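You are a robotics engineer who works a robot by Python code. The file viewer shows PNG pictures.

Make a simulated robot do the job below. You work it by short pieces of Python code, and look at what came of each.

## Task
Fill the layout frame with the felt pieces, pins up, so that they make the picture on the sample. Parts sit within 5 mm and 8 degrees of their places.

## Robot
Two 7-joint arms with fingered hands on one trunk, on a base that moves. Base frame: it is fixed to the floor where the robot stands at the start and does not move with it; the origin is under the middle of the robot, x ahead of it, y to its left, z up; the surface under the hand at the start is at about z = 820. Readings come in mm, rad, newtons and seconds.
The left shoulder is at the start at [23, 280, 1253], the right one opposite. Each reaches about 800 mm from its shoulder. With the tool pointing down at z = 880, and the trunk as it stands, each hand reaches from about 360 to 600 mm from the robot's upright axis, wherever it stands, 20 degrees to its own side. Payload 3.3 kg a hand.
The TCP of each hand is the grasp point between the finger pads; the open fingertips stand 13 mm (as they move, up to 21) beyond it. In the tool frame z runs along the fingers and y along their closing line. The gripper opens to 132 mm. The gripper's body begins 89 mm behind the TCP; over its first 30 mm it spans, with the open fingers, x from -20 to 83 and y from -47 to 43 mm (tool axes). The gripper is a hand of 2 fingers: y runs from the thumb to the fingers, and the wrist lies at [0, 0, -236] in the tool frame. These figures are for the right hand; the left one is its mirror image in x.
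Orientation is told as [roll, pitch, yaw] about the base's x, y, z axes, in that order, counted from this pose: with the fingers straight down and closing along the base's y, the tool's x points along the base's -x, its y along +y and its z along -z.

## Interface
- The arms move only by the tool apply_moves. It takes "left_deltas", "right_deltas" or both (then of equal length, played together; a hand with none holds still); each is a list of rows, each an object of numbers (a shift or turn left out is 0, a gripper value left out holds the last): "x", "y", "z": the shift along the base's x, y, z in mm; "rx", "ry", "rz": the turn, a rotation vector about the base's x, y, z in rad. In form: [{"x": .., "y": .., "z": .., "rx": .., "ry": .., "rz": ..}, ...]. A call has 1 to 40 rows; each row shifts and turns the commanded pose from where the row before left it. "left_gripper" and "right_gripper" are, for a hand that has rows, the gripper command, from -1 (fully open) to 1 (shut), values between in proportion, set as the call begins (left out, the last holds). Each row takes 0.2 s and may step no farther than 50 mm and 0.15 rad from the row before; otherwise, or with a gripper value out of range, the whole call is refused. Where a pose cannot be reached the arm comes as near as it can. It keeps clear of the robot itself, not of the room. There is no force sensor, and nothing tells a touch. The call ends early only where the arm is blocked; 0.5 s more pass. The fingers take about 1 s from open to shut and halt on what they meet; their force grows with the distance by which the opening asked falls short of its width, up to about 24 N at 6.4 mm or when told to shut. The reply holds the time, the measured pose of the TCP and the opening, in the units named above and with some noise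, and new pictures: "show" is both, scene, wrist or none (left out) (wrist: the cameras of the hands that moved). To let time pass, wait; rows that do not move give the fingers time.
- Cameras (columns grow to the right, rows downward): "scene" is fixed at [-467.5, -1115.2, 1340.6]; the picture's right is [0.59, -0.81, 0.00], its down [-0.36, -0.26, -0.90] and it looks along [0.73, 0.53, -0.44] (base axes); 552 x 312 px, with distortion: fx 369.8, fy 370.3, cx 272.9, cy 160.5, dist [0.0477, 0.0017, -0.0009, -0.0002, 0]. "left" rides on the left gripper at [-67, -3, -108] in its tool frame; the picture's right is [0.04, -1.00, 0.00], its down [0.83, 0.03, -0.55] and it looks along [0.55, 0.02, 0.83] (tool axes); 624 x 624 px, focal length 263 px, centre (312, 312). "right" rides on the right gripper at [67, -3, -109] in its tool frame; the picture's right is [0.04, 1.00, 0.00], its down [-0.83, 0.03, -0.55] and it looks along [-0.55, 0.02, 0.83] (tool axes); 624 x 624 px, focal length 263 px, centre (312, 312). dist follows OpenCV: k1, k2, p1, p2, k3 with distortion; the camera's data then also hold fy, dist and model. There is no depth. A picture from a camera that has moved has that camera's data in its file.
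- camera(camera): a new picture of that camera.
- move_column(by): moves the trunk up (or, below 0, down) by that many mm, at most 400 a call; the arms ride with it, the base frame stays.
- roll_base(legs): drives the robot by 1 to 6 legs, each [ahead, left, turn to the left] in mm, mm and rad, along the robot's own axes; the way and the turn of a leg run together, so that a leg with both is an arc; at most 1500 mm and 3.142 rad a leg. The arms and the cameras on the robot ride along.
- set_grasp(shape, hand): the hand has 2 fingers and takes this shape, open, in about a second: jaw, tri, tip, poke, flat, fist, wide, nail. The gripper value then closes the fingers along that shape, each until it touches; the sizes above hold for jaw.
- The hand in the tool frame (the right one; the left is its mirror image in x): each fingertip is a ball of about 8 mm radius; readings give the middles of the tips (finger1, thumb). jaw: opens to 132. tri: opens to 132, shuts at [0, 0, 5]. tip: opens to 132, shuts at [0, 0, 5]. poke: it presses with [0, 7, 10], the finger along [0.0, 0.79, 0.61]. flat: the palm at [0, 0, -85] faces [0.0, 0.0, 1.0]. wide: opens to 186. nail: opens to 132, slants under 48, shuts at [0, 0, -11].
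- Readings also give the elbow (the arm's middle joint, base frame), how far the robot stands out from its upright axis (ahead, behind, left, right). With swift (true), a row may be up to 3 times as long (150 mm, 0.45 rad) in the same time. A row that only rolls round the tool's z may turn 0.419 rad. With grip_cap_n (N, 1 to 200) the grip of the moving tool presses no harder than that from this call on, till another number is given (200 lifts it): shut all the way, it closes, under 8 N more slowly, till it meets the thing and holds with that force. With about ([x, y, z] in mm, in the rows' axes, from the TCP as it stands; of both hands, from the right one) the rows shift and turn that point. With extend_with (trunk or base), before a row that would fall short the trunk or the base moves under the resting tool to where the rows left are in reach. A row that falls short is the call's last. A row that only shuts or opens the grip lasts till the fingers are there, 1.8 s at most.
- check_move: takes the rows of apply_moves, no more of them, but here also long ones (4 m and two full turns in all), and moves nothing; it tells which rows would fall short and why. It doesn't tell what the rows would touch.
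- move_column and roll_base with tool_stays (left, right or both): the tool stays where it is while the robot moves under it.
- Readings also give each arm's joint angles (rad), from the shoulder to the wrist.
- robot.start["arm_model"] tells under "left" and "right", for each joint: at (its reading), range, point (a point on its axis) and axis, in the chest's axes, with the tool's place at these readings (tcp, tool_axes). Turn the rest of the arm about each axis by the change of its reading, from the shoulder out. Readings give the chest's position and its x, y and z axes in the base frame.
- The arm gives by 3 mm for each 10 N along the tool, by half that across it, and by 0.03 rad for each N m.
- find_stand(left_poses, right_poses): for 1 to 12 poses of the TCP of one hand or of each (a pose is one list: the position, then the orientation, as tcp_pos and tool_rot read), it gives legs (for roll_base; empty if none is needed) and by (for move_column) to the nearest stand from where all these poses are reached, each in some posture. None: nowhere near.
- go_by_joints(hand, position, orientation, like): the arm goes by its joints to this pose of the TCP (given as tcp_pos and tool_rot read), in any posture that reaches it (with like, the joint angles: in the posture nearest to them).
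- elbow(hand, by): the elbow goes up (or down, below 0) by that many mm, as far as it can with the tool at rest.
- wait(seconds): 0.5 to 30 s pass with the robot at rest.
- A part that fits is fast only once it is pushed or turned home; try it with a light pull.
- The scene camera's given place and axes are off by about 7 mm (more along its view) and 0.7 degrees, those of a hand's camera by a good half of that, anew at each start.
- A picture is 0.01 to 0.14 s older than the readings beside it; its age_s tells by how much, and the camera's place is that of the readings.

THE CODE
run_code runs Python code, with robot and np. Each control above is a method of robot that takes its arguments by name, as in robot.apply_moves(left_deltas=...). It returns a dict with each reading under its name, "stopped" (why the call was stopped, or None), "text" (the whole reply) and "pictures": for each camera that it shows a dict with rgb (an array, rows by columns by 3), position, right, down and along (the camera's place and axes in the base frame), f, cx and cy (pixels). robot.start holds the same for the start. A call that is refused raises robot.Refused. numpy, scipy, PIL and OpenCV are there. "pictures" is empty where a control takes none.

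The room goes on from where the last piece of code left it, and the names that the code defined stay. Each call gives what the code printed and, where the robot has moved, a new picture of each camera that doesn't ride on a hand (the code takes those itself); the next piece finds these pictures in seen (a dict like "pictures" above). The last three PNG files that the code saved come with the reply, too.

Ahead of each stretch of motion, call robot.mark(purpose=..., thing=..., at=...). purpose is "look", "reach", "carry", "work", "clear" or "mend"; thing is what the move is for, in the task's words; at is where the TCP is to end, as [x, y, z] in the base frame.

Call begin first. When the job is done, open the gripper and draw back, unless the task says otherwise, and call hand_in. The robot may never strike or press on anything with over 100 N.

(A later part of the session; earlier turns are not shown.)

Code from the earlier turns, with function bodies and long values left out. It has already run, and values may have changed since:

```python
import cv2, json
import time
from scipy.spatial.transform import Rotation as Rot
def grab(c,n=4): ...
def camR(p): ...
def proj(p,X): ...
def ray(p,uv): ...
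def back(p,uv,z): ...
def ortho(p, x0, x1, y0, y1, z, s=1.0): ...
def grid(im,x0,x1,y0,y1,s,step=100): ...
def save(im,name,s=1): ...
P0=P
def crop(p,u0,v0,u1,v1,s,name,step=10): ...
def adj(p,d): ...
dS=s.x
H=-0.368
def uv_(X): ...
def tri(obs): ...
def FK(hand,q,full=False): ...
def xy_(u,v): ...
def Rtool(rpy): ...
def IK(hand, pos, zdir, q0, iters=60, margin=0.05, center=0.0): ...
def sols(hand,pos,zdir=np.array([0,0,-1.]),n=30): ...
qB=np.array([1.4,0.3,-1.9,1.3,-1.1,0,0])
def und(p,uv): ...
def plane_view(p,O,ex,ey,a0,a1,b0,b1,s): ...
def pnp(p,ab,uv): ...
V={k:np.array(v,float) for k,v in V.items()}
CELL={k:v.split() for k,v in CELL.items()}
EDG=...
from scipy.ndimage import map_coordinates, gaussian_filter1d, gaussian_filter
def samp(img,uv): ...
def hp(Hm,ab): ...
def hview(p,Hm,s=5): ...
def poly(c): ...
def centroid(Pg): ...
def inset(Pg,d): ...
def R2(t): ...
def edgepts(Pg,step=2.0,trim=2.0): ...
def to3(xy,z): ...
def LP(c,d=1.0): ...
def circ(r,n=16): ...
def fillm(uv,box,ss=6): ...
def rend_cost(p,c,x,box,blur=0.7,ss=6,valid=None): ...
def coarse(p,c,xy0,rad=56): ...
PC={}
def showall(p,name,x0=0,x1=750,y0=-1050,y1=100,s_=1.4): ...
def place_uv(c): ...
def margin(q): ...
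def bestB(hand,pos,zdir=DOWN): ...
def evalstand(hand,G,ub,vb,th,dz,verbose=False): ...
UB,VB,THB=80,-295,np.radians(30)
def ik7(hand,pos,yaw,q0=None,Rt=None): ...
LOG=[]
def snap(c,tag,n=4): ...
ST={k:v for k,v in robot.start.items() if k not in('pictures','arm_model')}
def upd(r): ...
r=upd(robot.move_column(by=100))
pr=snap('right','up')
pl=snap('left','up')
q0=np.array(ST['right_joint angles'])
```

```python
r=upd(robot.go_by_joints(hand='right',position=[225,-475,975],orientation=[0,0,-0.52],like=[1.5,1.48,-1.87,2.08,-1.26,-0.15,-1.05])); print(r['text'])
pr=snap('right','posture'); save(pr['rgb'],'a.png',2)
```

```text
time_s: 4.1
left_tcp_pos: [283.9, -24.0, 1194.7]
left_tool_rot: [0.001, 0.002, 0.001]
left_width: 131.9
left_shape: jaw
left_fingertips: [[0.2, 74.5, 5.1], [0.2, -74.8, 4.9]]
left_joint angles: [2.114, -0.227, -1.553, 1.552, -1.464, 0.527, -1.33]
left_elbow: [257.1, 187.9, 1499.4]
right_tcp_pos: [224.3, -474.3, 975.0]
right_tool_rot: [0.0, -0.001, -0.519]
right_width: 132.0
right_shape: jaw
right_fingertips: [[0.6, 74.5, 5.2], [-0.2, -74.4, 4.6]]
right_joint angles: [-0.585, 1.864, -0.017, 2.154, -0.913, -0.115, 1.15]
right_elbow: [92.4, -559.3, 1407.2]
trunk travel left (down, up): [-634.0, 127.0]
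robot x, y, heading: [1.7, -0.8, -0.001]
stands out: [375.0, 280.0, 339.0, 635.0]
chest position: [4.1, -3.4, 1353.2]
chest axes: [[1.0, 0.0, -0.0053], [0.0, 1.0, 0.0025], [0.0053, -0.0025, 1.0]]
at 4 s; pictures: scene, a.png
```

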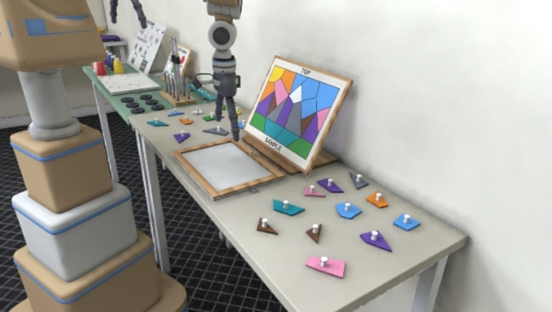

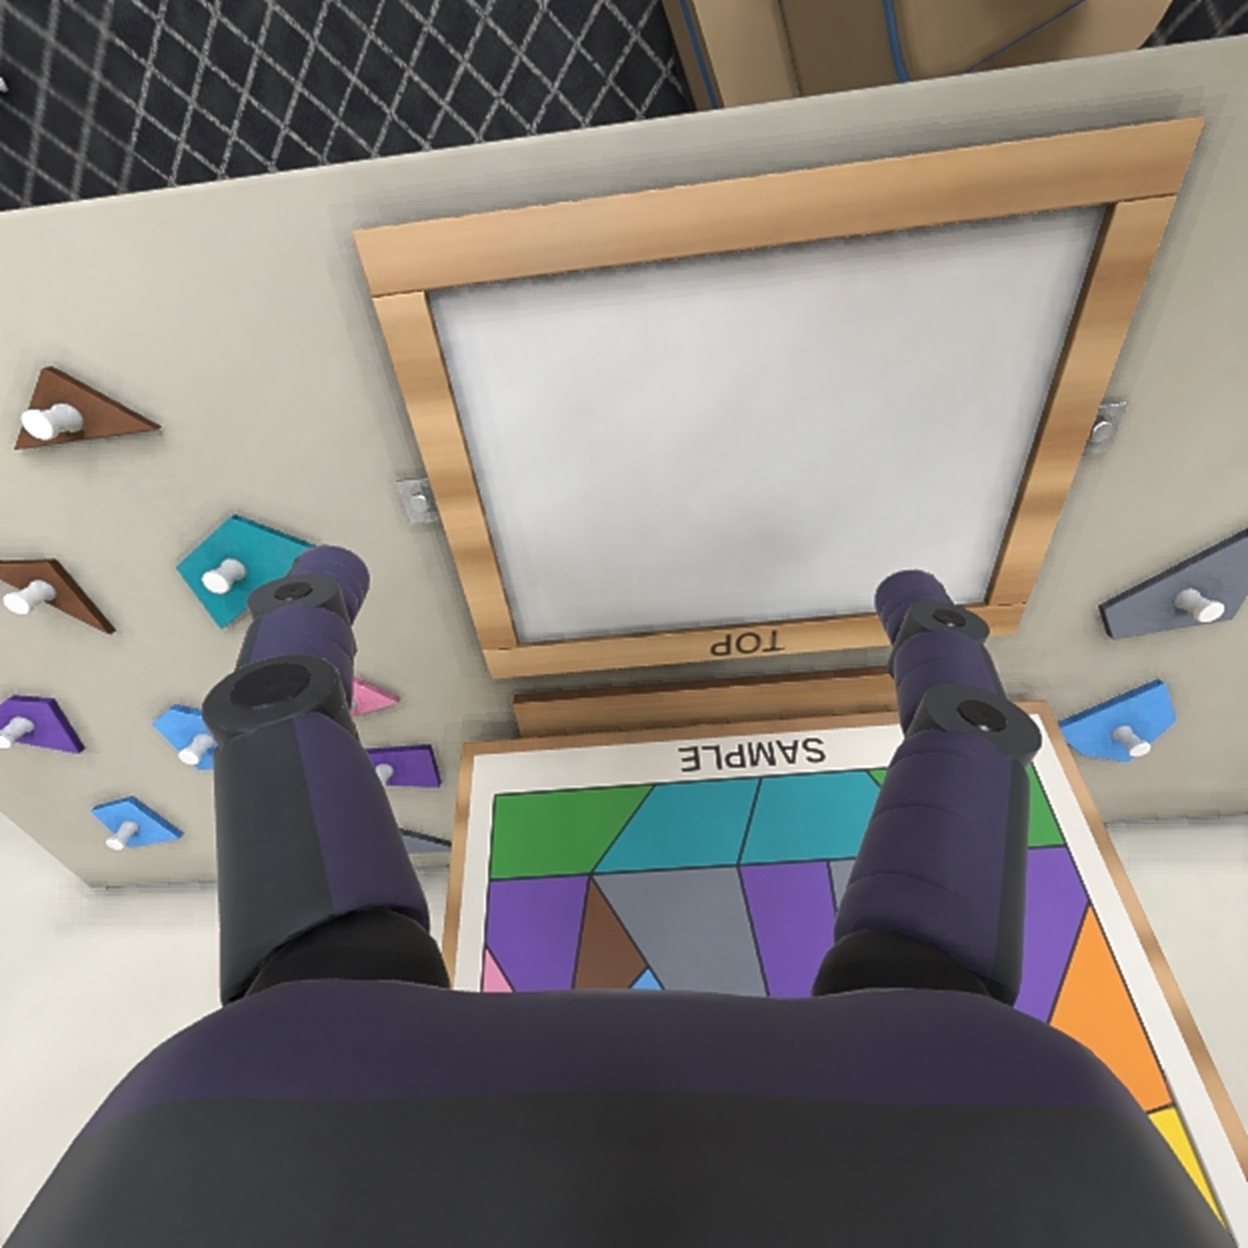

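```python
def ik7(hand,pos,yaw,q0=None,Rt=None):
    Rt=Rtool([0,0,yaw]) if Rt is None else Rt
    q,ok=IK(hand,np.array(pos,float),Rt[:,2],qB if q0 is None else q0,40,0.02,center=0.25)
    q[6]=0; t,R=FK(hand,q); x=R.T@Rt[:,0]; q[6]=np.arctan2(x[1],x[0])*(1 if hand=='right' else -1); return q,ok
q,ok=ik7('right',[225,-475,975-1352],-.52);print(q,FK('right',q), FK('right',ST['right_joint angles']))
def rows_to(start,wps):
    rows=[];p=np.array(start,float)
    for w in wps:
        d=np.array(w,float)-p; rows.append(dict(x=d[0],y=d[1],z=d[2])); p=np.array(w,float)
    return rows
st=ST['right_tcp_pos']
for c in ['tealBL','brownLf','grayLf','purpleRt','pinkLf']:
    a=R2(-THB)@(uv_(PC[c]['pose'][:2])-[UB,VB]); b=R2(-THB)@(place_uv(c)-[UB,VB])
    r=robot.check_move(right_deltas=rows_to(st,[[*a,880],[*a,836],[*a,880],[*b,880],[*b,842],[*b,880]])); print(c,r['text'].split('\n')[0])
```

```text
[ 1.37  1.51 -1.71  2.08 -1.28 -0.17  1.06] (array([ 225.01, -475.05, -377.  ]), array([[-0.87,  0.5 ,  0.  ],
       [ 0.5 ,  0.87,  0.  ],
       [ 0.  , -0.  , -1.  ]])) (array([ 219.4 , -470.6 , -373.03]), array([[-0.87,  0.5 ,  0.01],
       [ 0.5 ,  0.87, -0.  ],
       [-0.01,  0.  , -1.  ]]))
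tealBL right hand would fall short: row 1, 2, 3, 4, 5, 6 (row 1: joint 1 at its end (1 is at the shoulder); short by 23.0 mm and 0.0 rad; another posture of the arm reaches the last pose; with extend_with the robot looks for a place from which the rows are in reach)
brownLf right hand would fall short: row 4, 5, 6 (row 4: the arm would meet the other arm; short by 54.0 mm and 0.0 rad; another posture of the arm reaches the last pose; with extend_with the robot looks for a place from which the rows are in reach)
grayLf right hand would fall short: row 1, 2, 3, 4, 5, 6 (row 1: joint 1 at its end (1 is at the shoulder); short by 78.0 mm and 0.0 rad; another posture of the arm reaches the last pose; with extend_with the robot looks for a place from which the rows are in reach)
purpleRt every row is in reach
pinkLf every row is in reach
at 4 s; pictures: scene
```

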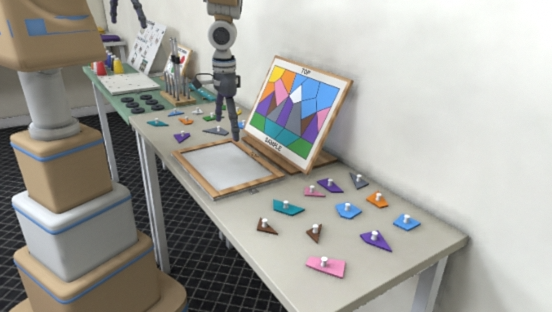

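```python
src=r'''
from scipy.sparse import lil_matrix
G={}   # name -> np.array of parameters
PRI={} # name -> (mean, sigma)
def addp(n,v,sig=None,mean=None):
    G[n]=np.array(v,float).ravel().copy()
    if sig is not None: PRI[n]=(np.array(v if mean is None else mean,float).ravel().copy(),np.broadcast_to(np.array(sig,float),G[n].shape).copy())
def rv(r):
    t=np.sqrt(r@r)
    if t<1e-12: return np.eye(3)
    a=r/t; K=np.array([[0,-a[2],a[1]],[a[2],0,-a[0]],[-a[1],a[0],0]]); return np.eye(3)+np.sin(t)*K+(1-np.cos(t))*K@K
def campose(p,g=None):
    g=G if g is None else g
    if 'Rn' not in p: p['Rn']=camR(p).T
    R=p['Rn']; t=np.array(p['position'],float); e=g['he_'+p['cam']]
    t=t+R@e[:3]; R=R@rv(e[3:])
    k='n_%d'%p['id']
    if k in g:
        n=g[k]; Rn=rv(n[3:]); c=p['tcp']; t=c+n[:3]+Rn@(t-c); R=Rn@R
    k='st_%d'%p.get('stand',0)
    if k in g and p['cam']!='scene':
        n=g[k]; Rn=rv(n[3:]); c=np.array([260,-430,825.]); t=c+n[:3]+Rn@(t-c); R=Rn@R
    return R,t
def cam(p,g=None):
    R,t=campose(p,g); q=dict(p); q['position']=t; q['right'],q['down'],q['along']=R.T; return q
VN=list(V)
def verts(g):
    v={k:g['v_'+k].copy() for k in VN}
    for k in ['BL','b1','b2','b3','BR']: v[k][1]=0
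    for k in ['TL','t1','t2','t3','t4','TR']: v[k][1]=180
    for k in ['BL','h0','l1','l2','TL']: v[k][0]=0
    for k in ['BR','h5','r1','r2','TR']: v[k][0]=270
    for k in ['h1','h2','h3','h4','h5']: v[k][1]=v['h0'][1]
    return v
CEN={c:centroid(poly(c)) for c in CELL}   # fixed reference points of the pieces
def lpoly(c,g=None,v=None):
    g=G if g is None else g; v=verts(g) if v is None else v
    return inset(np.array([v[k] for k in CELL[c]])*g['scale'],g['inset'][0])-CEN[c]
def framepts(g,out=False):
    x,y,t=g['frame']; w,h=g['fdim'][:2]/2+(g['fdim'][2] if out else 0)
    return np.array([[-w,-h],[w,-h],[w,h],[-w,h]])@R2(t).T+[x,y]
def goal(c,g=None):
    g=G if g is None else g; x,y,t=g['frame']
    return np.r_[R2(t)@(CEN[c]-np.array([135,90])*g['scale'])+[x,y],t]
def model(key,g,cache):
    # polygon (n x 3) for an object key
    if key in cache: return cache[key]
    if 'v' not in cache: cache['v']=verts(g)
    zt,th,fl,rim=g['z']
    if key[0]=='rim': r=to3(framepts(g,key[1]=='out'),zt+(fl if key[1]=='floor' else rim))
    elif key[0]=='pc':
        _,c,ep,lev=key; x=g['%s_%s'%(ep,c)]
        r=to3(lpoly(c,g,cache['v'])@R2(x[2]).T+x[:2],zt+(0 if ep=='a' else fl)+(th if lev=='top' else 0))
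    elif key[0]=='smp':
        s=g['smp']; R=rv(s[3:6]); r=np.array([s[:3]+R@np.r_[cache['v'][k]*s[6:8],0] for k in VN])
    cache[key]=r; return r
def profile(img,a,b,R,mask,chunk=10,trim=2.5):
    L=np.linalg.norm(b-a)
    if L<2*trim+4 or L>3000: return []
    e=(b-a)/L; n=np.array([e[1],-e[0]]); ts=np.arange(trim,L-trim,1.0); ds=np.arange(-R-2,R+2.01,0.25)
    uv=a+ts[:,None,None]*e+ds[None,:,None]*n
    h,w=mask.shape; ins=(uv[...,0]>1)&(uv[...,0]<w-2)&(uv[...,1]>1)&(uv[...,1]<h-2)
    ui=np.clip(uv.round().astype(int),0,[w-1,h-1]); ok=(ins&~mask[ui[...,1],ui[...,0]]).all(1)
    if ok.sum()<4: return []
    u32=uv.astype(np.float32); pr=cv2.remap(img,u32[...,0],u32[...,1],cv2.INTER_CUBIC); out=[]
    for idx in np.array_split(np.arange(len(ts)),max(1,int(round(len(ts)/chunk)))):
        idx=idx[ok[idx]]
        if len(idx)>=4: out.append((a+ts[idx].mean()*e,n,ds,pr[idx].mean(0)))
    return out
def peak(ds,y,R,which,minv):
    i=[j for j in range(1,len(y)-1) if y[j]>=y[j-1] and y[j]>y[j+1] and abs(ds[j])<=R and y[j]>minv]
    if not i: return None
    m=max(y[j] for j in i)
    if which=='max': j=max(i,key=lambda j:y[j])
    else:
        i=[j for j in i if y[j]>0.36*m]; j=i[-1] if which=='last' else i[0] if which=='first' else min(i,key=lambda j:abs(ds[j]))
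    return ds[j]+0.25*0.5*(y[j-1]-y[j+1])/(y[j-1]-2*y[j]+y[j+1])
def find(img,a,b,R,mask,which,chunk=10,minv=5):
    out=[]
    for c,n,ds,pr in profile(img,a,b,R,mask,chunk):
        if which=='valley':
            l=gaussian_filter1d(pr.mean(1),2,mode='nearest'); k=6; lp=np.pad(l,k,mode='edge')
            d=peak(ds,np.minimum(lp[:-2*k],lp[2*k:])-l,R,'max',4)
            if d is not None:
                # remove the bias of unequal sides
                j=int(round((d-ds[0])/.25)); 
                if j-8>=0 and j+8<len(ds):
                    s=np.clip((ds-d)/1.5+.5,0,1); base=l[j-8]*(1-s)+l[j+8]*s; w=np.clip(base-l,0,None)[j-8:j+9]
                    if w.sum()>0: d=(w*ds[j-8:j+9]).sum()/w.sum()
        else:
            d=peak(ds,np.linalg.norm(gaussian_filter1d(pr,1.5,axis=0,order=1,mode='nearest'),axis=1)*4,R,which,minv)
        if d is not None: out.append(c+d*n)
    return np.array(out).reshape(-1,2)
def hullmask(m,uv,grow=2):
    if uv.min()<-5000 or np.abs(uv).max()>5000: return
    h=cv2.convexHull(uv.round().astype(np.int32)); cv2.fillConvexPoly(m,h,1); cv2.polylines(m,[h],True,1,2*grow+1)
FM={}
def occl(p,q,skip=None):
    m=np.zeros(p['rgb'].shape[:2],np.uint8)
    if p['cam']!='scene': m|=FM[p['cam'],p['fm']]
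    zt,th,fl,rim=G['z']
    for c,ep in p['where'].items():
        if ep is None or '%s_%s'%(ep,c) not in G: continue
        x=G['%s_%s'%(ep,c)]; z=zt+th+(0 if ep=='a' else fl); xy=x[:2]+R2(x[2])@G['pin_'+c]
        hullmask(m,proj(q,np.r_[to3(circ(6)+xy,z),to3(circ(7.5)+xy,z+G['ph'][0]+.5)]),1)
    return m
def easelmask(q,m):
    s=G['smp']; R=rv(s[3:6]); hullmask(m,proj(q,np.array([s[:3]+R@np.array([a,b,d]) for a in(-20,349) for b in (-32,251) for d in (0,-12)])),2)
def sidew(q,top,bot,i):
    j=(i+1)%len(top); a,b=proj(q,top[[i,j]]); m=proj(q,((bot[i]+bot[j])/2)[None])[0]; e=(b-a)/(np.linalg.norm(b-a)+1e-9)
    return a,b,-(m-a)@np.array([e[1],-e[0]])   # >0: side face is seen outside the top edge
def observe(p,R=3,what=('rim','pc','smp'),only=None,far=700):
    q=cam(p); img=p['rgb'].astype(np.float32); m0=occl(p,q); m=m0.copy(); easelmask(q,m)
    if p.get('heldmask') is not None: m|=p['heldmask']; m0|=p['heldmask']
    m=m>0; m0=m0>0; cache={}; obs=[]
    def add(key,i,j,uv,s):
        if len(uv): obs.append((key,i,j,uv,s))
    # seen from above the picture is mirrored, so walk the edges backwards: normals then point outwards
    def ed(Pg,i,Rr,which,chunk=10):
        j=(i+1)%len(Pg); A,B=Pg[j],Pg[i]
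        za,zb=(A-q['position'])@q['along'],(B-q['position'])@q['along']
        if max(za,zb)<30: return np.zeros((0,2))
        if za<30: A=A+(B-A)*(30-za)/(zb-za)
        if zb<30: B=B+(A-B)*(30-zb)/(za-zb)
        a,b=proj(q,np.array([A,B])); return find(img,a,b,Rr,m,which,chunk)
    filled=any(e not in('a',None) for e in p['where'].values())
    if 'rim' in what:
        ti,fi,to=[model(('rim',k),G,cache) for k in ('in','floor','out')]
        for i in range(4):
            j=(i+1)%4; e=ti[j]-ti[i]; n=np.array([e[1],-e[0],0])/np.linalg.norm(e); d=(q['position']-ti[i])@n; hgt=q['position'][2]-ti[i][2]
            wpx=abs(d)/np.hypot(d,hgt)*(ti[i][2]-fi[i][2])*q['f']/np.hypot(d,hgt)
            if d>0: add(('rim','in'),i,j,ed(ti,i,R,'last' if filled else 'max',25),1)
            else:
                if not filled: add(('rim','floor'),i,j,ed(fi,i,R,'max',25),1 if wpx>2 else 2)
                if wpx>2.2: add(('rim','in'),i,j,ed(ti,i,min(R,wpx*.45),'max',25),1.5)
            if (q['position']-to[i])@n<0: add(('rim','out'),i,j,ed(to,i,R,'max',25),1)
    if 'pc' in what:
        for c,ep in p['where'].items():
            if ep is None or (only is not None and c not in only) or '%s_%s'%(ep,c) not in G: continue
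            top=model(('pc',c,ep,'top'),G,cache); bot=model(('pc',c,ep,'bot'),G,cache)
            v=top.mean(0)-q['position']
            if v@q['along']<30 or np.linalg.norm(v)>far or ((top-q['position'])@q['along']).min()<20: continue
            for i in range(len(top)):
                j=(i+1)%len(top); w=sidew(q,top,bot,i)[2]
                if w<=0.15: add(('pc',c,ep,'top'),i,j,ed(top,i,R,'max' if ep=='a' else 'first'),1)
                else:
                    if ep=='a': add(('pc',c,ep,'bot'),i,j,ed(bot,i,R,'last'),1 if w>2 else 1.5)
                    if w>2.2: add(('pc',c,ep,'top'),i,j,ed(top,i,min(R,max(w*.45,1.2)),'max'),1.3)
    if 'smp' in what:
        X=model(('smp',),G,cache)
        for a,b in EDG:
            i,j=VN.index(a),VN.index(b)
            if min((X[[i,j]]-q['position'])@q['along'])<30: continue
            ua,ub=proj(q,X[[i,j]]); add(('smp',),i,j,find(img,ua,ub,R,m0,'valley',12),1.5)
    p['obs']=[(k,i,j,np.c_[und(p,uv),np.ones(len(uv))],s,uv) for k,i,j,uv,s in obs]; p.pop('pk',None)
    return sum(len(o[3]) for o in obs)
def pres(p,g,cache):
    if not p['obs']: return np.zeros(0)
    if 'pk' not in p: p['pk']=(np.concatenate([o[3] for o in p['obs']]),np.concatenate([np.full(len(o[3]),n) for n,o in enumerate(p['obs'])]),np.concatenate([np.full(len(o[3]),o[4]) for o in p['obs']]))
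    R,t=campose(p,g); E=np.array([model(o[0],g,cache)[[o[1],o[2]]] for o in p['obs']]); E=(E-t)@R
    l=np.cross(E[:,0],E[:,1]); l/=np.hypot(l[:,0],l[:,1])[:,None]; x,idx,s=p['pk']
    return (x*l[idx]).sum(1)*p['f']/s
def deps(p):
    d={'he_'+p['cam'],'n_%d'%p['id'],'st_%d'%p.get('stand',0),'z'}
    for o in p['obs']:
        k=o[0]
        if k[0]=='rim': d|={'frame','fdim'}
        elif k[0]=='pc': d|={'%s_%s'%(k[2],k[1]),'inset','scale','v_h0'}|{'v_'+n for n in CELL[k[1]]}
        else: d|={'smp','v_h0','v_'+VN[o[1]],'v_'+VN[o[2]]}
    return d
def solve(pics,names,iters=5,sig=0.3,verbose=True):
    names=[n for n in names if n in G]; off=np.cumsum([0]+[len(G[n]) for n in names]); D=[deps(p) for p in pics]
    for it in range(iters):
        cache={}; r0=[pres(p,G,cache) for p in pics]; ro=np.cumsum([0]+[len(r) for r in r0]); J=np.zeros((ro[-1],off[-1]))
        for n,o in zip(names,off):
            us=[i for i in range(len(pics)) if n in D[i]]
            if not us: continue
            camonly=n[:2] in('n_','he','st')
            for k in range(len(G[n])):
                g=dict(G); g[n]=G[n].copy(); g[n][k]+=1e-5
                if camonly: ch=cache
                elif n[:2] in('a_','b_','c_','d_'): ch={kk:vv for kk,vv in cache.items() if not(kk[0]=='pc' and kk[1]==n[2:])}
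                else: ch={}
                for i in us: J[ro[i]:ro[i+1],o+k]=(pres(pics[i],g,ch)-r0[i])/1e-5
        r=np.concatenate(r0); sc_=max(0.35,1.5*np.median(np.abs(r))*1.5) ; w=1/(1+(r/sc_)**2)/sig**2
        A=J.T@(J*w[:,None])+1e-9*np.eye(off[-1]); b=-J.T@(w*r)
        for n,o in zip(names,off):
            if n in PRI:
                mu,s=PRI[n]; ix=np.arange(o,o+len(mu)); A[ix,ix]+=1/s**2; b[ix]-=(G[n]-mu)/s**2
        dx=np.linalg.solve(A,b)
        for n,o in zip(names,off): G[n]=G[n]+dx[o:o+len(G[n])]
    sd=np.sqrt(np.diag(np.linalg.inv(A))); cache={}; rr=[pres(p,G,cache) for p in pics]
    if verbose: print('fit',[(p['id'],len(r),round(float(np.median(np.abs(r))),2)) for p,r in zip(pics,rr) if len(r)])
    return {n:sd[o:o+len(G[n])] for n,o in zip(names,off)}
def overlay(p,name,s=2,box=None,extra=()):
    q=cam(p); h,w=p['rgb'].shape[:2]; u0,v0,u1,v1=box or (0,0,w,h); cache={}
    im=cv2.resize(p['rgb'][v0:v1,u0:u1].astype(np.float32),None,fx=s,fy=s,interpolation=cv2.INTER_CUBIC).clip(0,255).astype(np.uint8).copy()
    f=lambda uv:((np.asarray(uv)-[u0,v0]+.5)*s-.5)
    def line(A,B,col):
        X=A+(B-A)*np.linspace(0,1,12)[:,None]; X=X[(X-q['position'])@q['along']>30]
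        if len(X)>1: cv2.polylines(im,[(f(proj(q,X))*16).round().astype(np.int32)],False,col,1,cv2.LINE_AA,4)
    for o in p.get('obs',[]):
        X=model(o[0],G,cache); line(X[o[1]],X[o[2]],(255,0,0))
        for uv in f(o[5]): cv2.circle(im,tuple(uv.round().astype(int)),2,(0,255,0),-1)
    for X,col in extra:
        for i in range(len(X)): line(X[i],X[(i+1)%len(X)],col)
    save(im,name)
'''
exec(src)
for c in ['left','right']: addp('he_'+c,np.zeros(6),[4,4,4,.008,.008,.008])
Rn=camR(P0['scene']).T
addp('he_scene',np.r_[Rn.T@dS[:3],Rn.T@dS[3:]],[10,10,15,.03,.03,.03],np.zeros(6))
for k in VN: addp('v_'+k,V[k],2.0)
addp('scale',[1,1],0.02); addp('inset',[1.0],1); addp('z',[820,4,5,10],[5,2,3,3]); addp('ph',[18],3)
addp('frame',np.r_[xy_(405,-302),H-np.pi/2],[20,20,.1]); addp('fdim',[271,181,21],5)
for c in PC: addp('a_'+c,PC[c]['pose'],[10,10,.3]); addp('pin_'+c,[0,0],8)
G['pin_pinkLf']=R2(-G['a_pinkLf'][2])@np.array([-5,7.])
O,ex,ey=pnp(LOG[2],np.array([V[k] for k in ['BL','BR','TR','TL']])*1.215,[(312.5,282.5),(121.7,206.5),(16,329),(284,403)])
addp('smp',np.r_[O,Rot.from_matrix(np.c_[ex,ey,np.cross(ex,ey)]).as_rotvec(),1.215,1.215],[30,30,30,.2,.2,.2,.05,.05])
WHERE={c:'a' for c in CELL}; STAND=0
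def reg(p,fm):
    p['id']=len([x for x in LOG if 'id' in x]); p['fm']=fm; p['where']=dict(WHERE); p['stand']=STAND
    if p['cam']!='scene':
        p['tcp']=np.array(p['st'][p['cam']+'_tcp_pos'],float); addp('n_%d'%p['id'],np.zeros(6),[.5,.5,.5,.001,.001,.001])
for p in LOG: reg(p,'open')
def mk(*polys):
    m=np.zeros((624,624),np.uint8)
    for pg in polys: cv2.fillPoly(m,[np.array(pg,np.int32)],1)
    return cv2.dilate(m,np.ones((5,5),np.uint8))
body=[(0,624),(30,560),(70,515),(110,490),(520,488),(560,520),(624,615),(624,624)]
FM['right','open']=mk(body,[(108,500),(106,372),(100,350),(118,330),(123,292),(146,282),(156,271),(178,273),(186,290),(179,312),(182,360),(216,455),(226,500)],[(405,500),(416,455),(447,365),(445,335),(436,300),(441,286),(462,283),(475,299),(496,308),(502,348),(522,366),(516,390),(513,500)])
FM['left','open']=FM['right','open'][:,::-1].copy()
for p in LOG: print(p['id'],p['cam'],p['tag'],observe(p,5))
overlay(LOG[2],'a.png');overlay(LOG[4],'b.png')
```

```text
0 left start 88
1 right start 306
2 right up 289
3 left up 92
4 right posture 279
at 4 s; pictures: a.png, b.png
```

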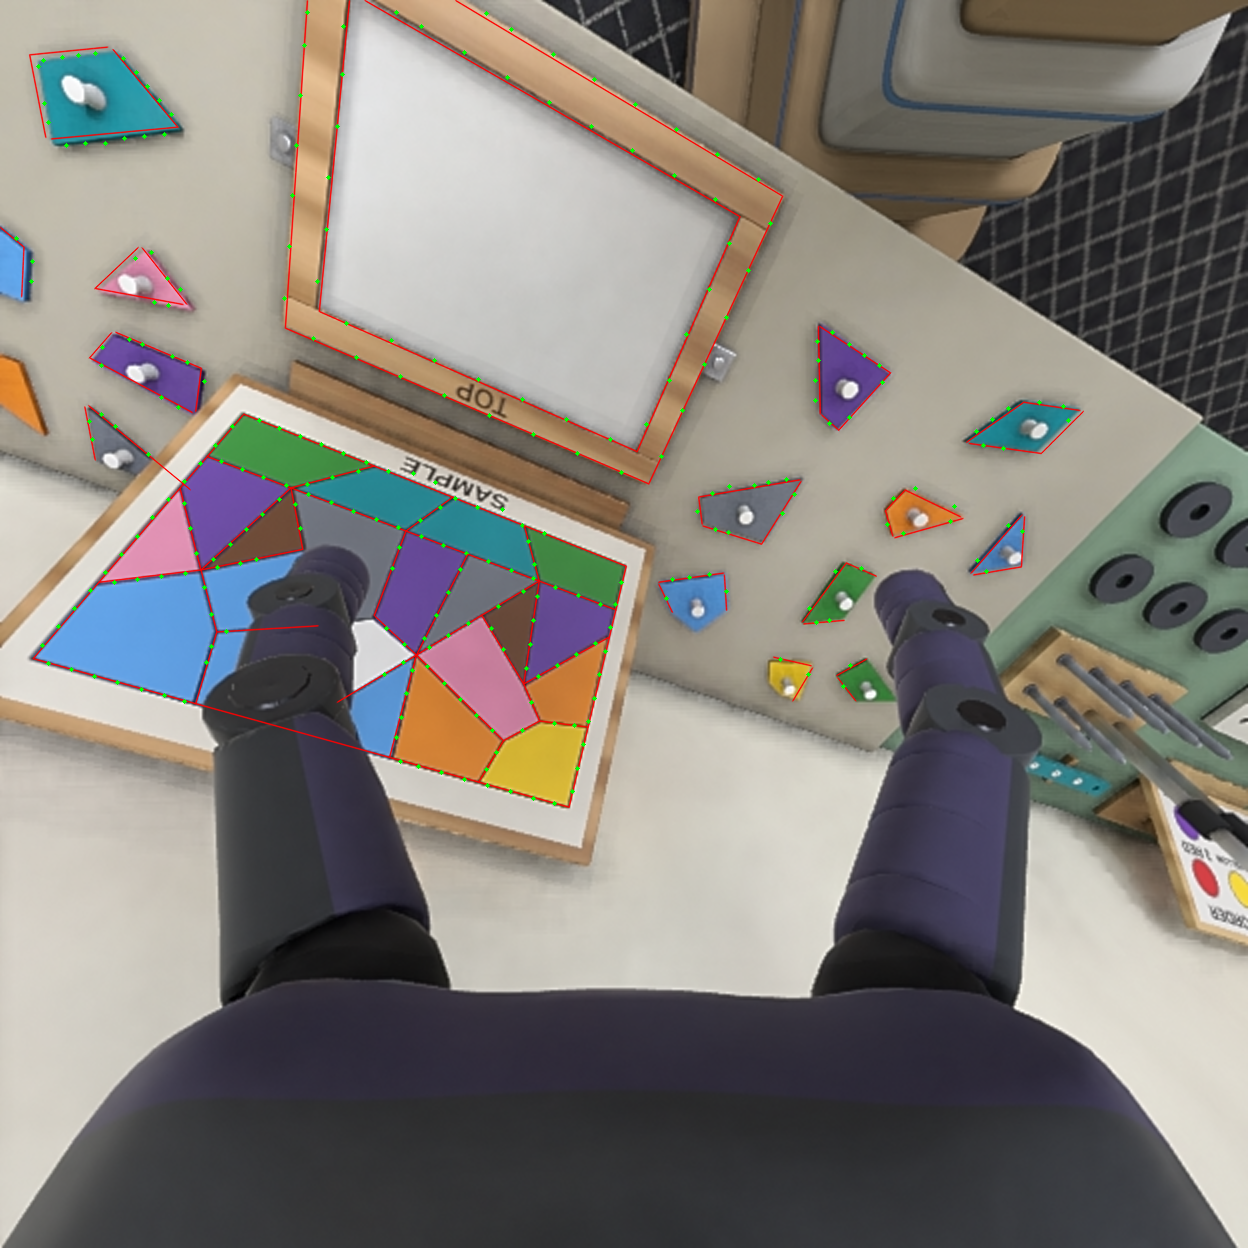

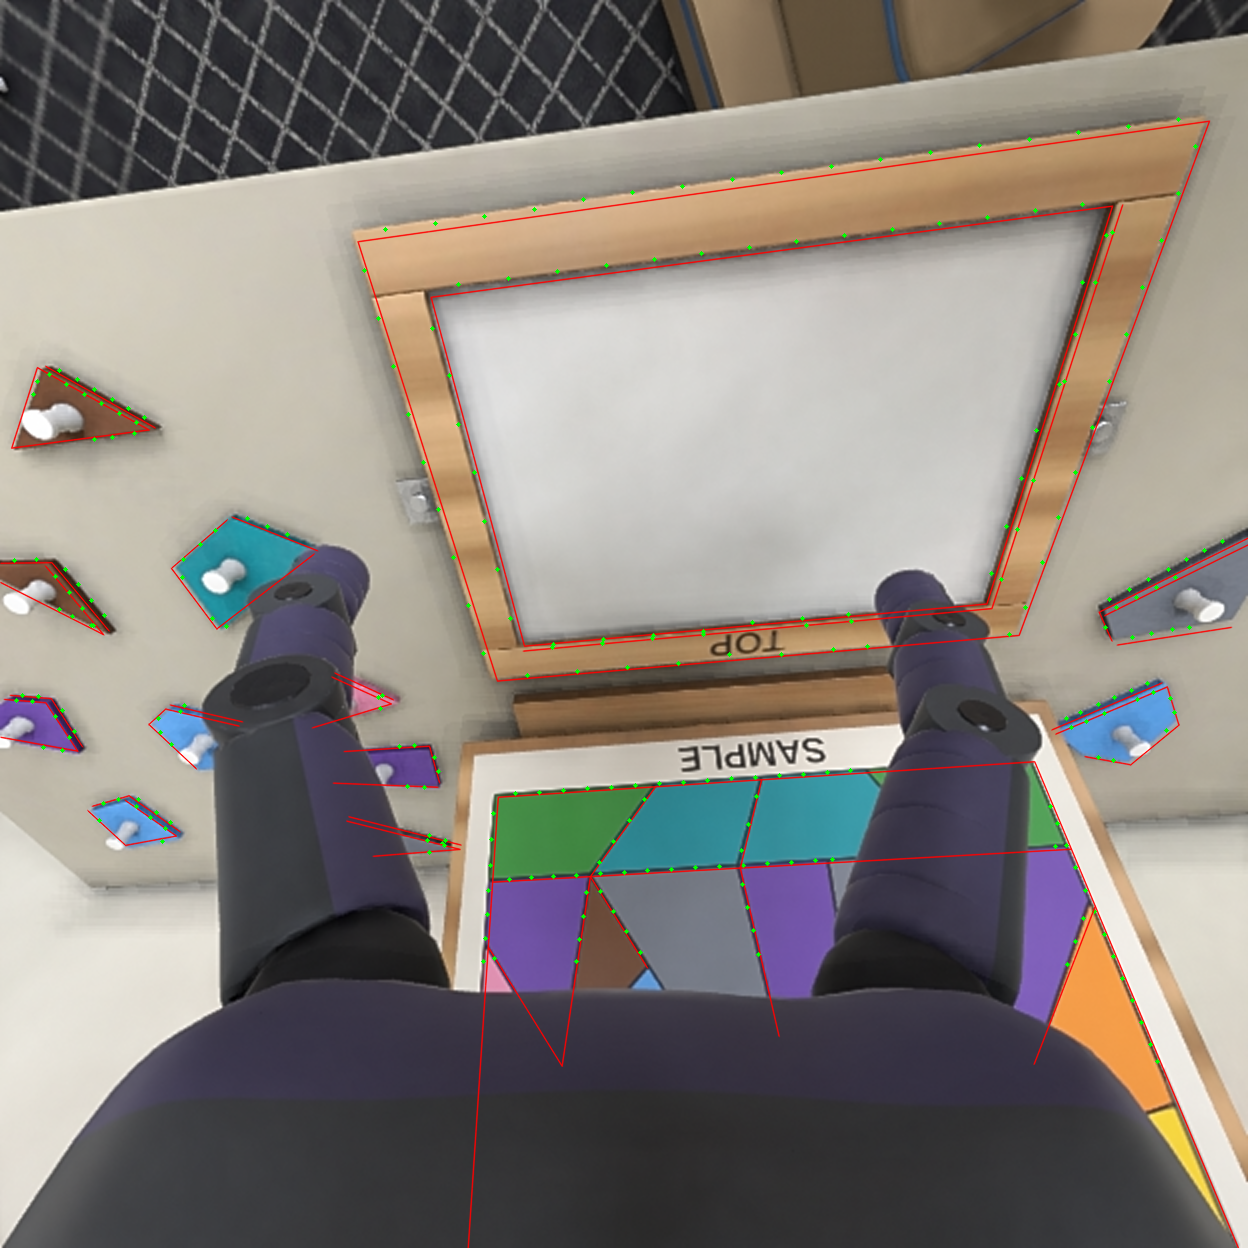

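```python
np.set_printoptions(precision=3,suppress=True,linewidth=200)
def allnames(pics):
    d=set()
    for p in pics: d|=deps(p)
    return sorted(n for n in d if n in G)
t0=time.time()
for R in [5,3,2]:
    for p in LOG: observe(p,R)
    sd=solve(LOG,allnames(LOG),4)
print(time.time()-t0)
def report(sd,names=('he_right','he_left','z','scale','inset','frame','fdim','smp','st_1','st_2')):
    for n in names:
        if n in sd: print(n,G[n],'+-',sd[n])
report(sd)
for p in LOG: print(p['id'],G['n_%d'%p['id']])
print({k:np.round(v,1).tolist() for k,v in verts(G).items()})
overlay(LOG[4],'b.png',4,(0,130,330,450))
```

```text
fit [(0, 88, 0.41), (1, 306, 0.05), (2, 289, 0.07), (3, 92, 0.34), (4, 279, 0.12)]
fit [(0, 89, 0.15), (1, 327, 0.06), (2, 301, 0.07), (3, 100, 0.2), (4, 282, 0.06)]
fit [(0, 87, 0.13), (1, 327, 0.05), (2, 307, 0.06), (3, 101, 0.15), (4, 289, 0.06)]
21.73023271560669
he_right [ 0.088  0.526 -0.721  0.005  0.003 -0.002] +- [1.211 1.75  2.15  0.001 0.002 0.003]
he_left [ 2.559 -0.715 -1.526 -0.005 -0.003  0.006] +- [1.56  1.932 2.362 0.003 0.002 0.003]
z [817.347   4.807  12.989  13.434] +- [2.571 0.101 0.347 0.274]
scale [1.005 1.007] +- [0.005 0.006]
inset [0.55] +- [0.127]
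frame [ 265.617 -426.965   -1.942] +- [1.238 1.225 0.003]
fdim [271.063 181.365  21.458] +- [0.675 0.458 0.111]
smp [ 493.778 -339.015  864.563    0.707   -1.04    -1.726    1.218    1.224] +- [1.413 1.589 2.563 0.002 0.003 0.003 0.003 0.003]
0 [-0.464 -0.124 -0.446  0.001  0.001 -0.   ]
1 [ 0.124  0.007 -0.881  0.     0.     0.   ]
2 [-0.096 -0.009  0.249 -0.    -0.    -0.   ]
3 [ 0.486  0.082  0.459 -0.001 -0.    -0.   ]
4 [-0.022  0.016  0.646  0.     0.    -0.   ]
{'BL': [0.0, 0.0], 'BR': [270.0, 0.0], 'TR': [270.0, 180.0], 'TL': [0.0, 180.0], 'b1': [80.1, 0.0], 'b2': [132.1, 0.0], 'b3': [186.0, 0.0], 'h0': [0.0, 40.0], 'h1': [57.5, 40.0], 'h2': [108.1, 40.0], 'h3': [150.0, 40.0], 'h4': [220.9, 40.0], 'h5': [270.0, 40.0], 'l1': [0.0, 62.0], 'l2': [0.0, 129.9], 'r1': [270.0, 66.1], 'r2': [270.0, 136.6], 't1': [54.0, 180.0], 't2': [102.2, 180.0], 't3': [153.8, 180.0], 't4': [200.2, 180.0], 's1': [29.7, 135.4], 's2': [47.7, 153.7], 'pL': [45.8, 116.7], 'vL': [85.0, 80.0], 'wL': [112.6, 119.6], 'wT': [140.0, 160.2], 'wR': [167.3, 120.2], 'wB': [143.1, 105.8], 'vR': [195.2, 77.8], 'pR': [234.1, 111.9], 'k': [210.3, 141.8]}
at 4 s; pictures: b.png
```

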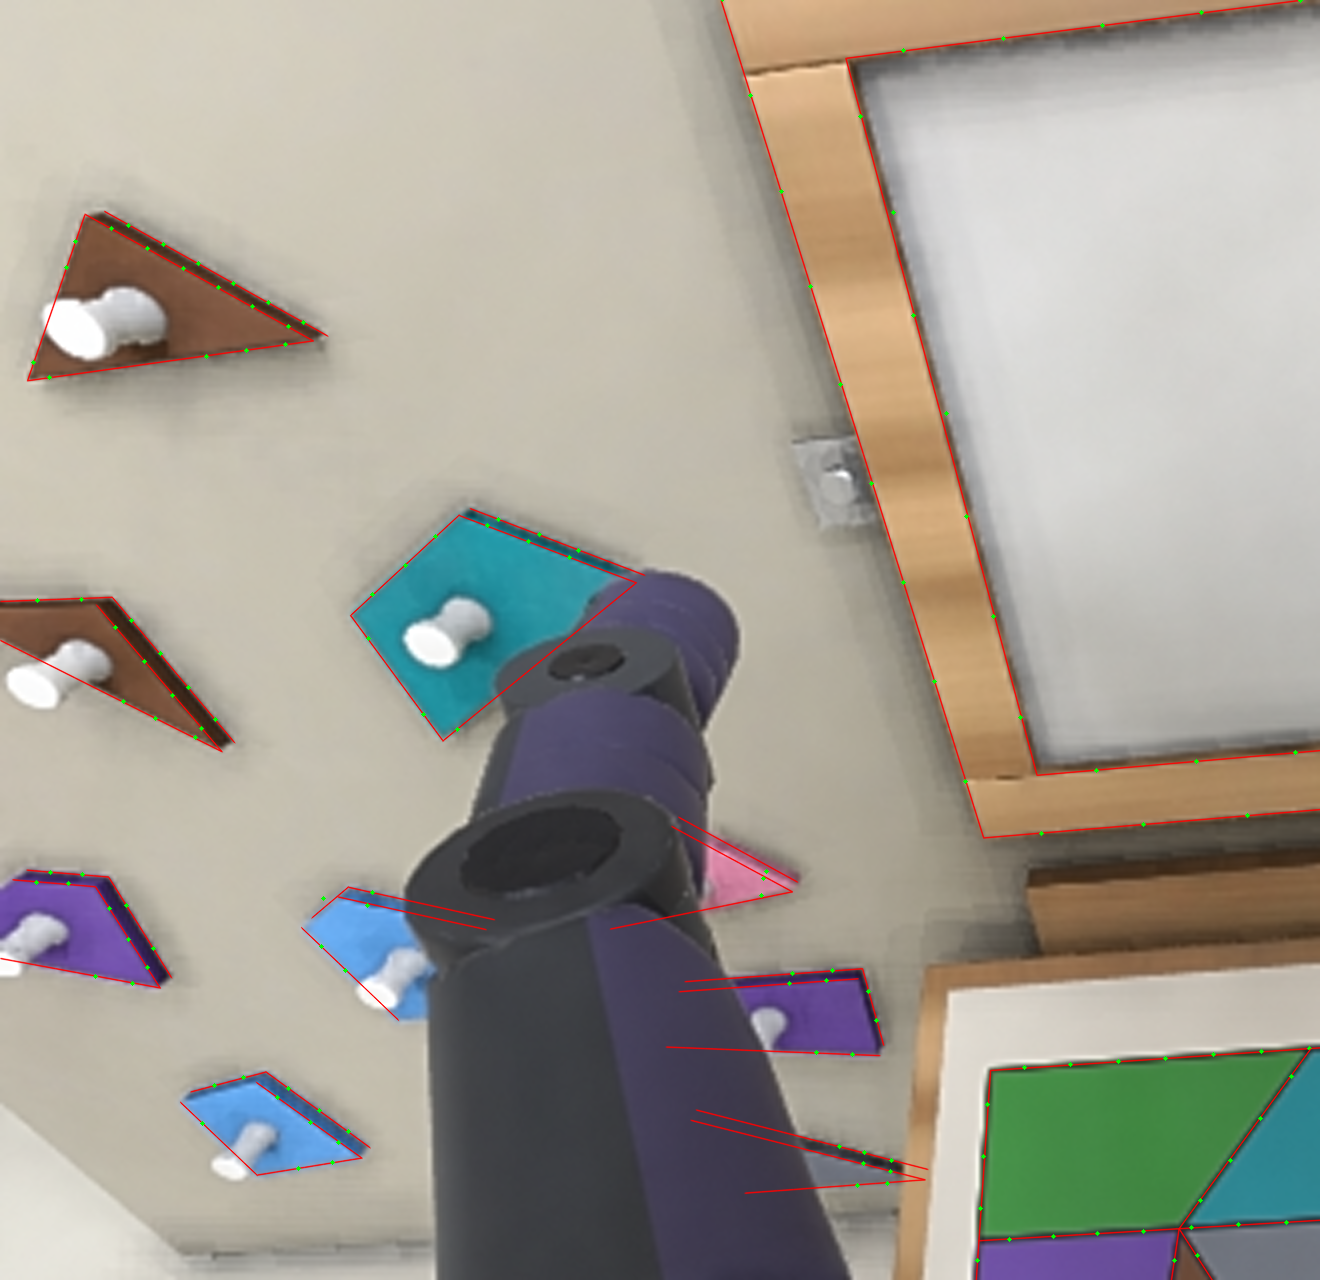

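```python
def leg_to(xy,head):
    x,y,h=ST['robot x, y, heading']; d=R2(-h)@(np.array(xy)-[x,y]); th=head-h
    M=np.array([[np.sin(th),-(1-np.cos(th))],[1-np.cos(th),np.sin(th)]])/th
    return [*map(float,np.linalg.solve(M,d)),float(th)]
leg=leg_to(xy_(UB,VB),H+THB); print(leg)
robot.mark(purpose='reach',thing='purple felt piece',at=[float(x) for x in np.r_[G['a_purpleRt'][:2],880]])
r=upd(robot.roll_base(legs=[leg])); print(r['text']); print(xy_(UB,VB),H+THB)
STAND=1; addp('st_1',np.zeros(6),[4,4,.5,.001,.001,.005])
pr=snap('right','rolled');reg(pr,'open');pl=snap('left','rolled');reg(pl,'open')
for p in (pr,pl): observe(p,5)
overlay(pr,'a.png');overlay(pl,'b.png')
```

```text
[-56.55716495200391, -300.0679898670823, 0.15659877559829882]
time_s: 7.0
left_tcp_pos: [251.4, -288.8, 1192.6]
left_tool_rot: [0.004, 0.002, 0.153]
left_width: 131.9
left_shape: jaw
left_fingertips: [[0.2, 74.5, 5.1], [0.2, -74.8, 4.9]]
left_joint angles: [2.115, -0.229, -1.555, 1.55, -1.464, 0.527, -1.33]
left_elbow: [190.4, -83.7, 1495.4]
right_tcp_pos: [261.5, -743.4, 975.8]
right_tool_rot: [0.0, 0.0, -0.367]
right_width: 132.0
right_shape: jaw
right_fingertips: [[0.6, 74.5, 5.2], [-0.2, -74.4, 4.6]]
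right_joint angles: [-0.586, 1.864, -0.016, 2.15, -0.913, -0.113, 1.15]
right_elbow: [142.9, -844.3, 1407.1]
trunk travel left (down, up): [-635.0, 126.0]
robot x, y, heading: [-33.0, -307.5, 0.15]
stands out: [375.0, 281.0, 339.0, 636.0]
chest position: [-29.0, -310.3, 1353.8]
chest axes: [[0.9883, 0.1526, -0.0053], [-0.1526, 0.9883, 0.0031], [0.0057, -0.0023, 1.0]]
[ -31.482 -304.029] 0.15559877559829882
at 7 s; pictures: scene, a.png, b.png
```

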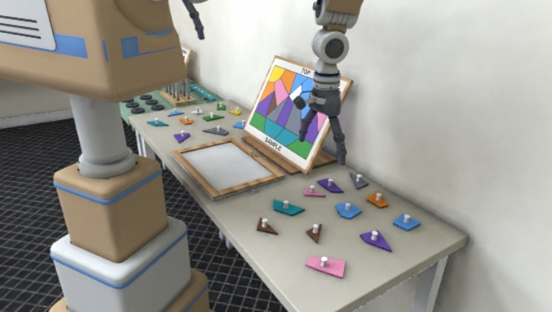

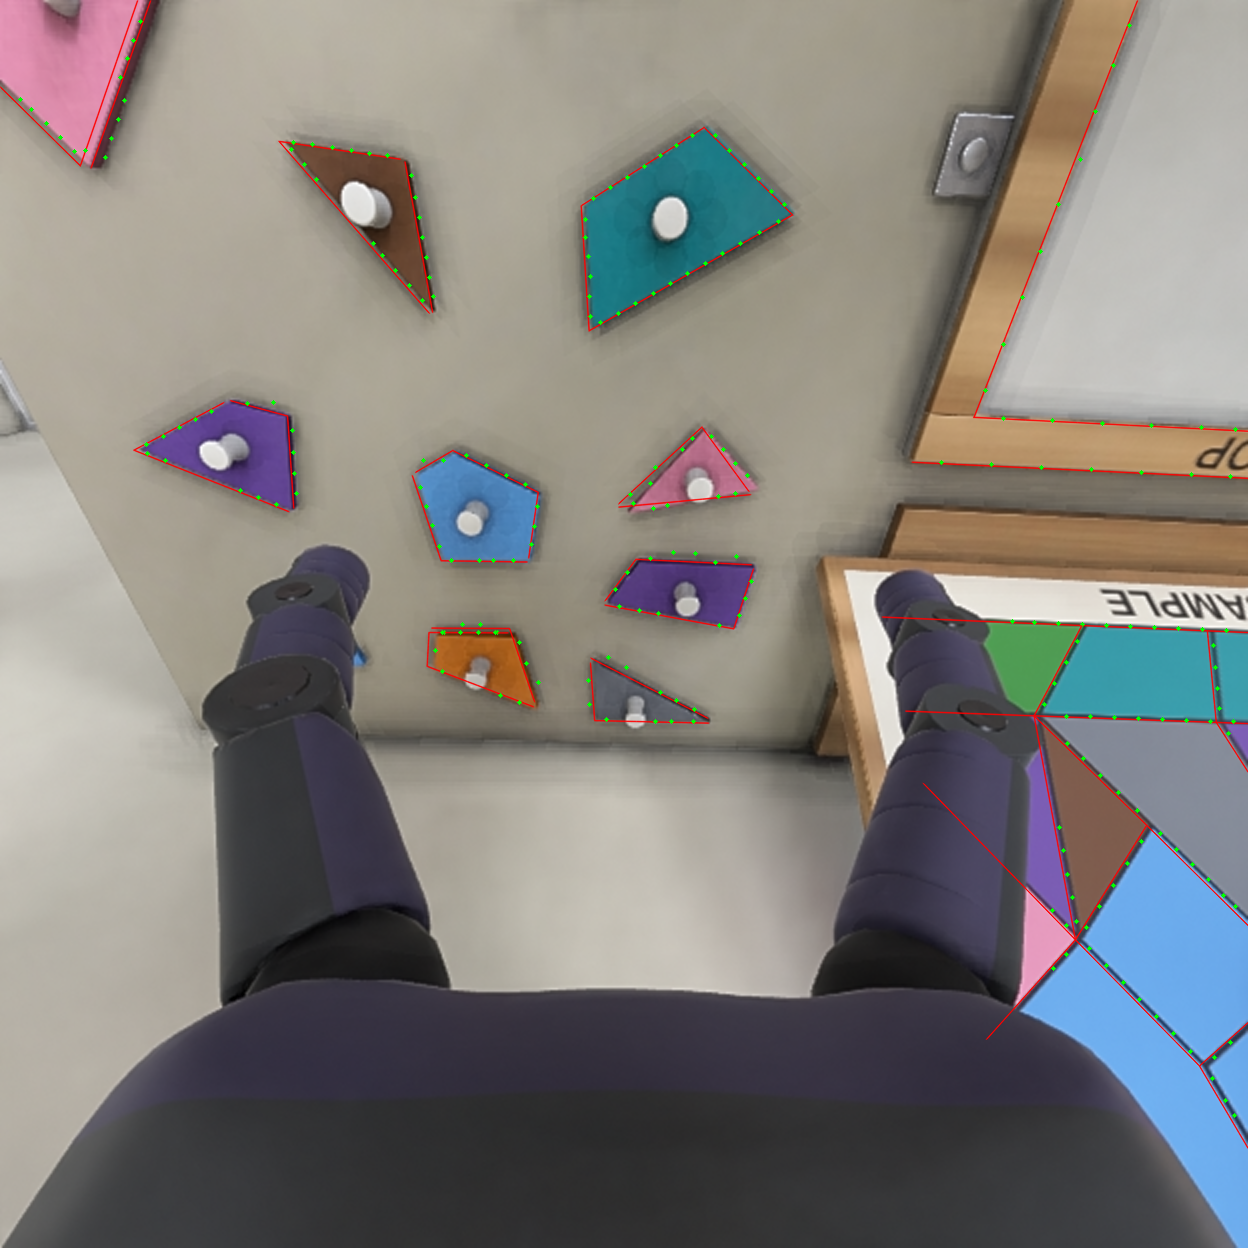

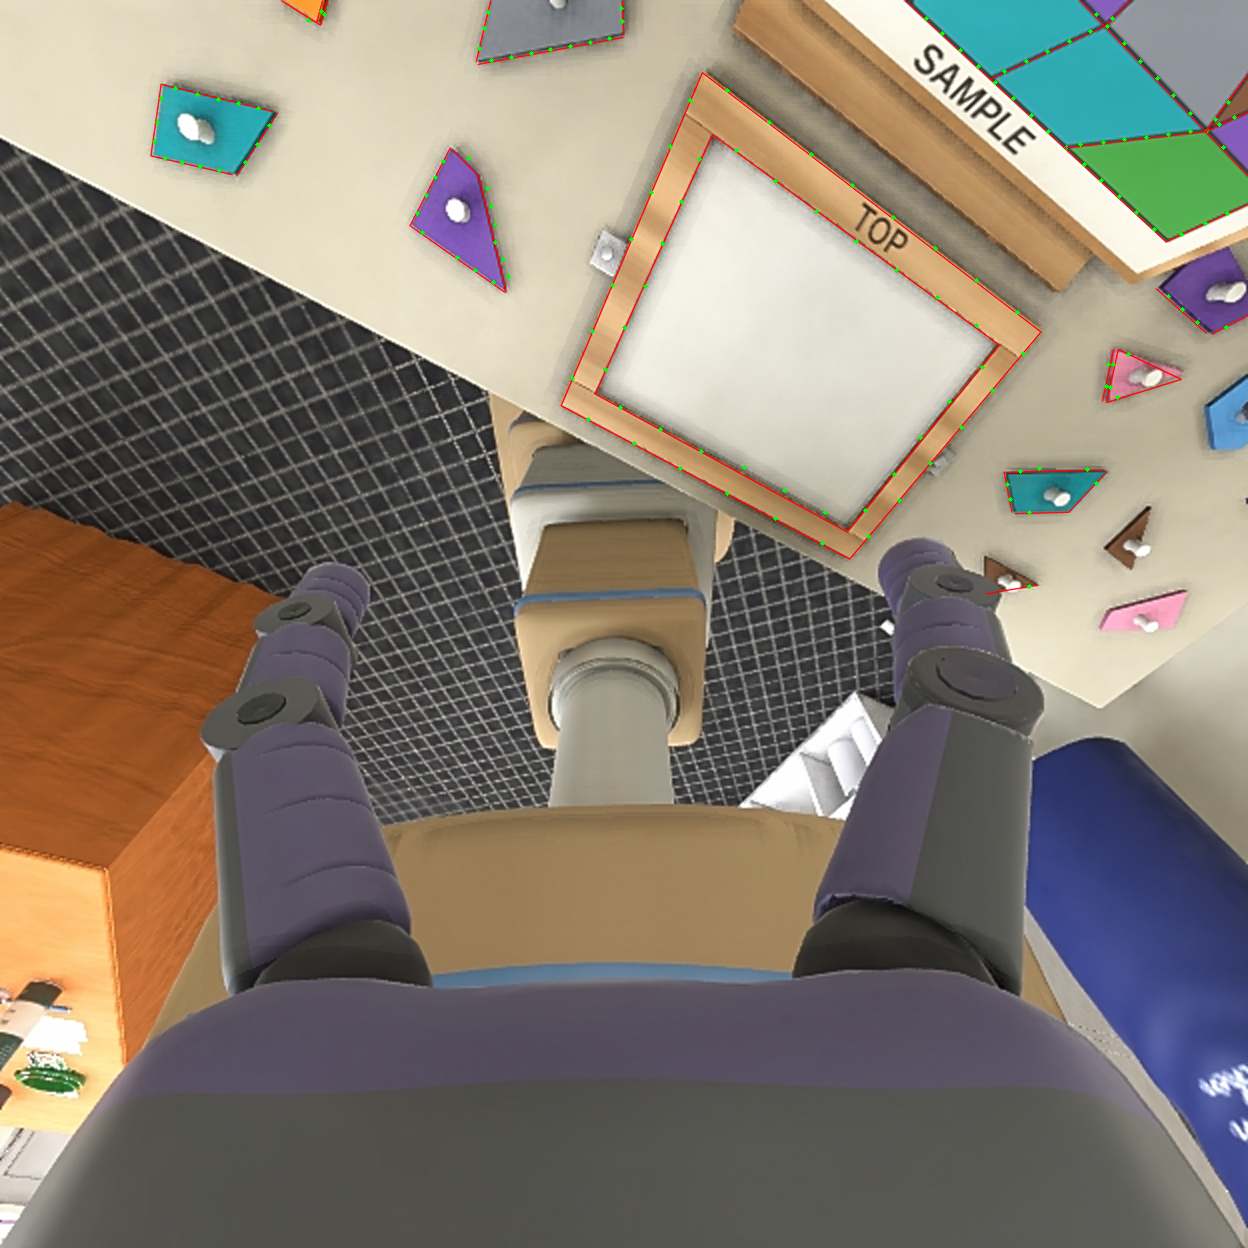

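```python
src=src.replace("y[j]>0.36*m","y[j]>0.45*m and (y[j]>9 or y[j]==m)")
keep=(G,PRI,FM,CEN); exec(src); G,PRI,FM,CEN=keep
G['z'][2]=G['z'][3]-5
p=LOG[4]; q=cam(p); ti=model(('rim','in'),G,{})
im1=p['rgb'][200:240,505:545]; im2=p['rgb'][300:340,270:310]; im3=p['rgb'][200:240,212:252]; im4=LOG[5]['rgb'][150:190,455:495]
row=np.concatenate([im1,im2,im3,im4],1)
pn=np.concatenate([LOG[4]['rgb'][190:230,4:44],LOG[4]['rgb'][278:318,-4+4:40],LOG[5]['rgb'][205:245,92:132],LOG[5]['rgb'][317:357,218:258]],1)
save(cv2.resize(np.concatenate([row,pn],0),None,fx=10,fy=10,interpolation=cv2.INTER_CUBIC),'a.png')
for pp in (LOG[4],LOG[1]):
  q=cam(pp)
  for i in range(4):
    a,b=proj(q,ti[[(i+1)%4,i]]); fi=ti-[0,0,5]; w=sidew(q,ti,fi,i)[2]
    pr_=profile(pp['rgb'].astype(np.float32),a,b,4,FM['right','open']>0,1000)
    if pr_: print(pp['id'],i,round(w,2),np.round(pr_[0][3][::2,0]).astype(int))
```

```text
4 0 -0.15 [136 130 124 117 111 106 102  99  96  96 103 118 140 162 175 178 178 176 176 176 176 176 176 177 177]
4 1 -1.53 [173 166 161 157 154 152 152 150 139 120 107 116 145 178 197 201 199 197 196 196 196 196 196 196 196]
4 2 -2.41 [157 149 142 136 136 138 129 107  90  87  97 120 149 166 168 165 164 163 162 162 163 165 167 168 168]
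4 3 -3.69 [131 129 126 116  99  82  74  74  77  82  94 118 147 170 180 181 180 179 178 178 178 178 178 178 178]
1 0 -1.19 [142 138 130 120 112 105 100  96  93  89  89 102 130 157 174 178 176 174 173 172 172 172 172 172 172]
1 1 -2.89 [179 174 169 168 166 154 131 109  98  98 110 136 176 209 220 217 213 212 211 212 212 212 212 212 212]
1 2 -1.1 [182 178 171 161 152 148 148 148 145 132 115 116 140 164 172 170 169 168 167 167 168 170 171 172 173]
1 3 -0.63 [166 163 160 153 143 136 134 132 129 126 117 107 119 149 170 175 173 172 171 172 172 172 172 172 172]
at 7 s; pictures: a.png
```

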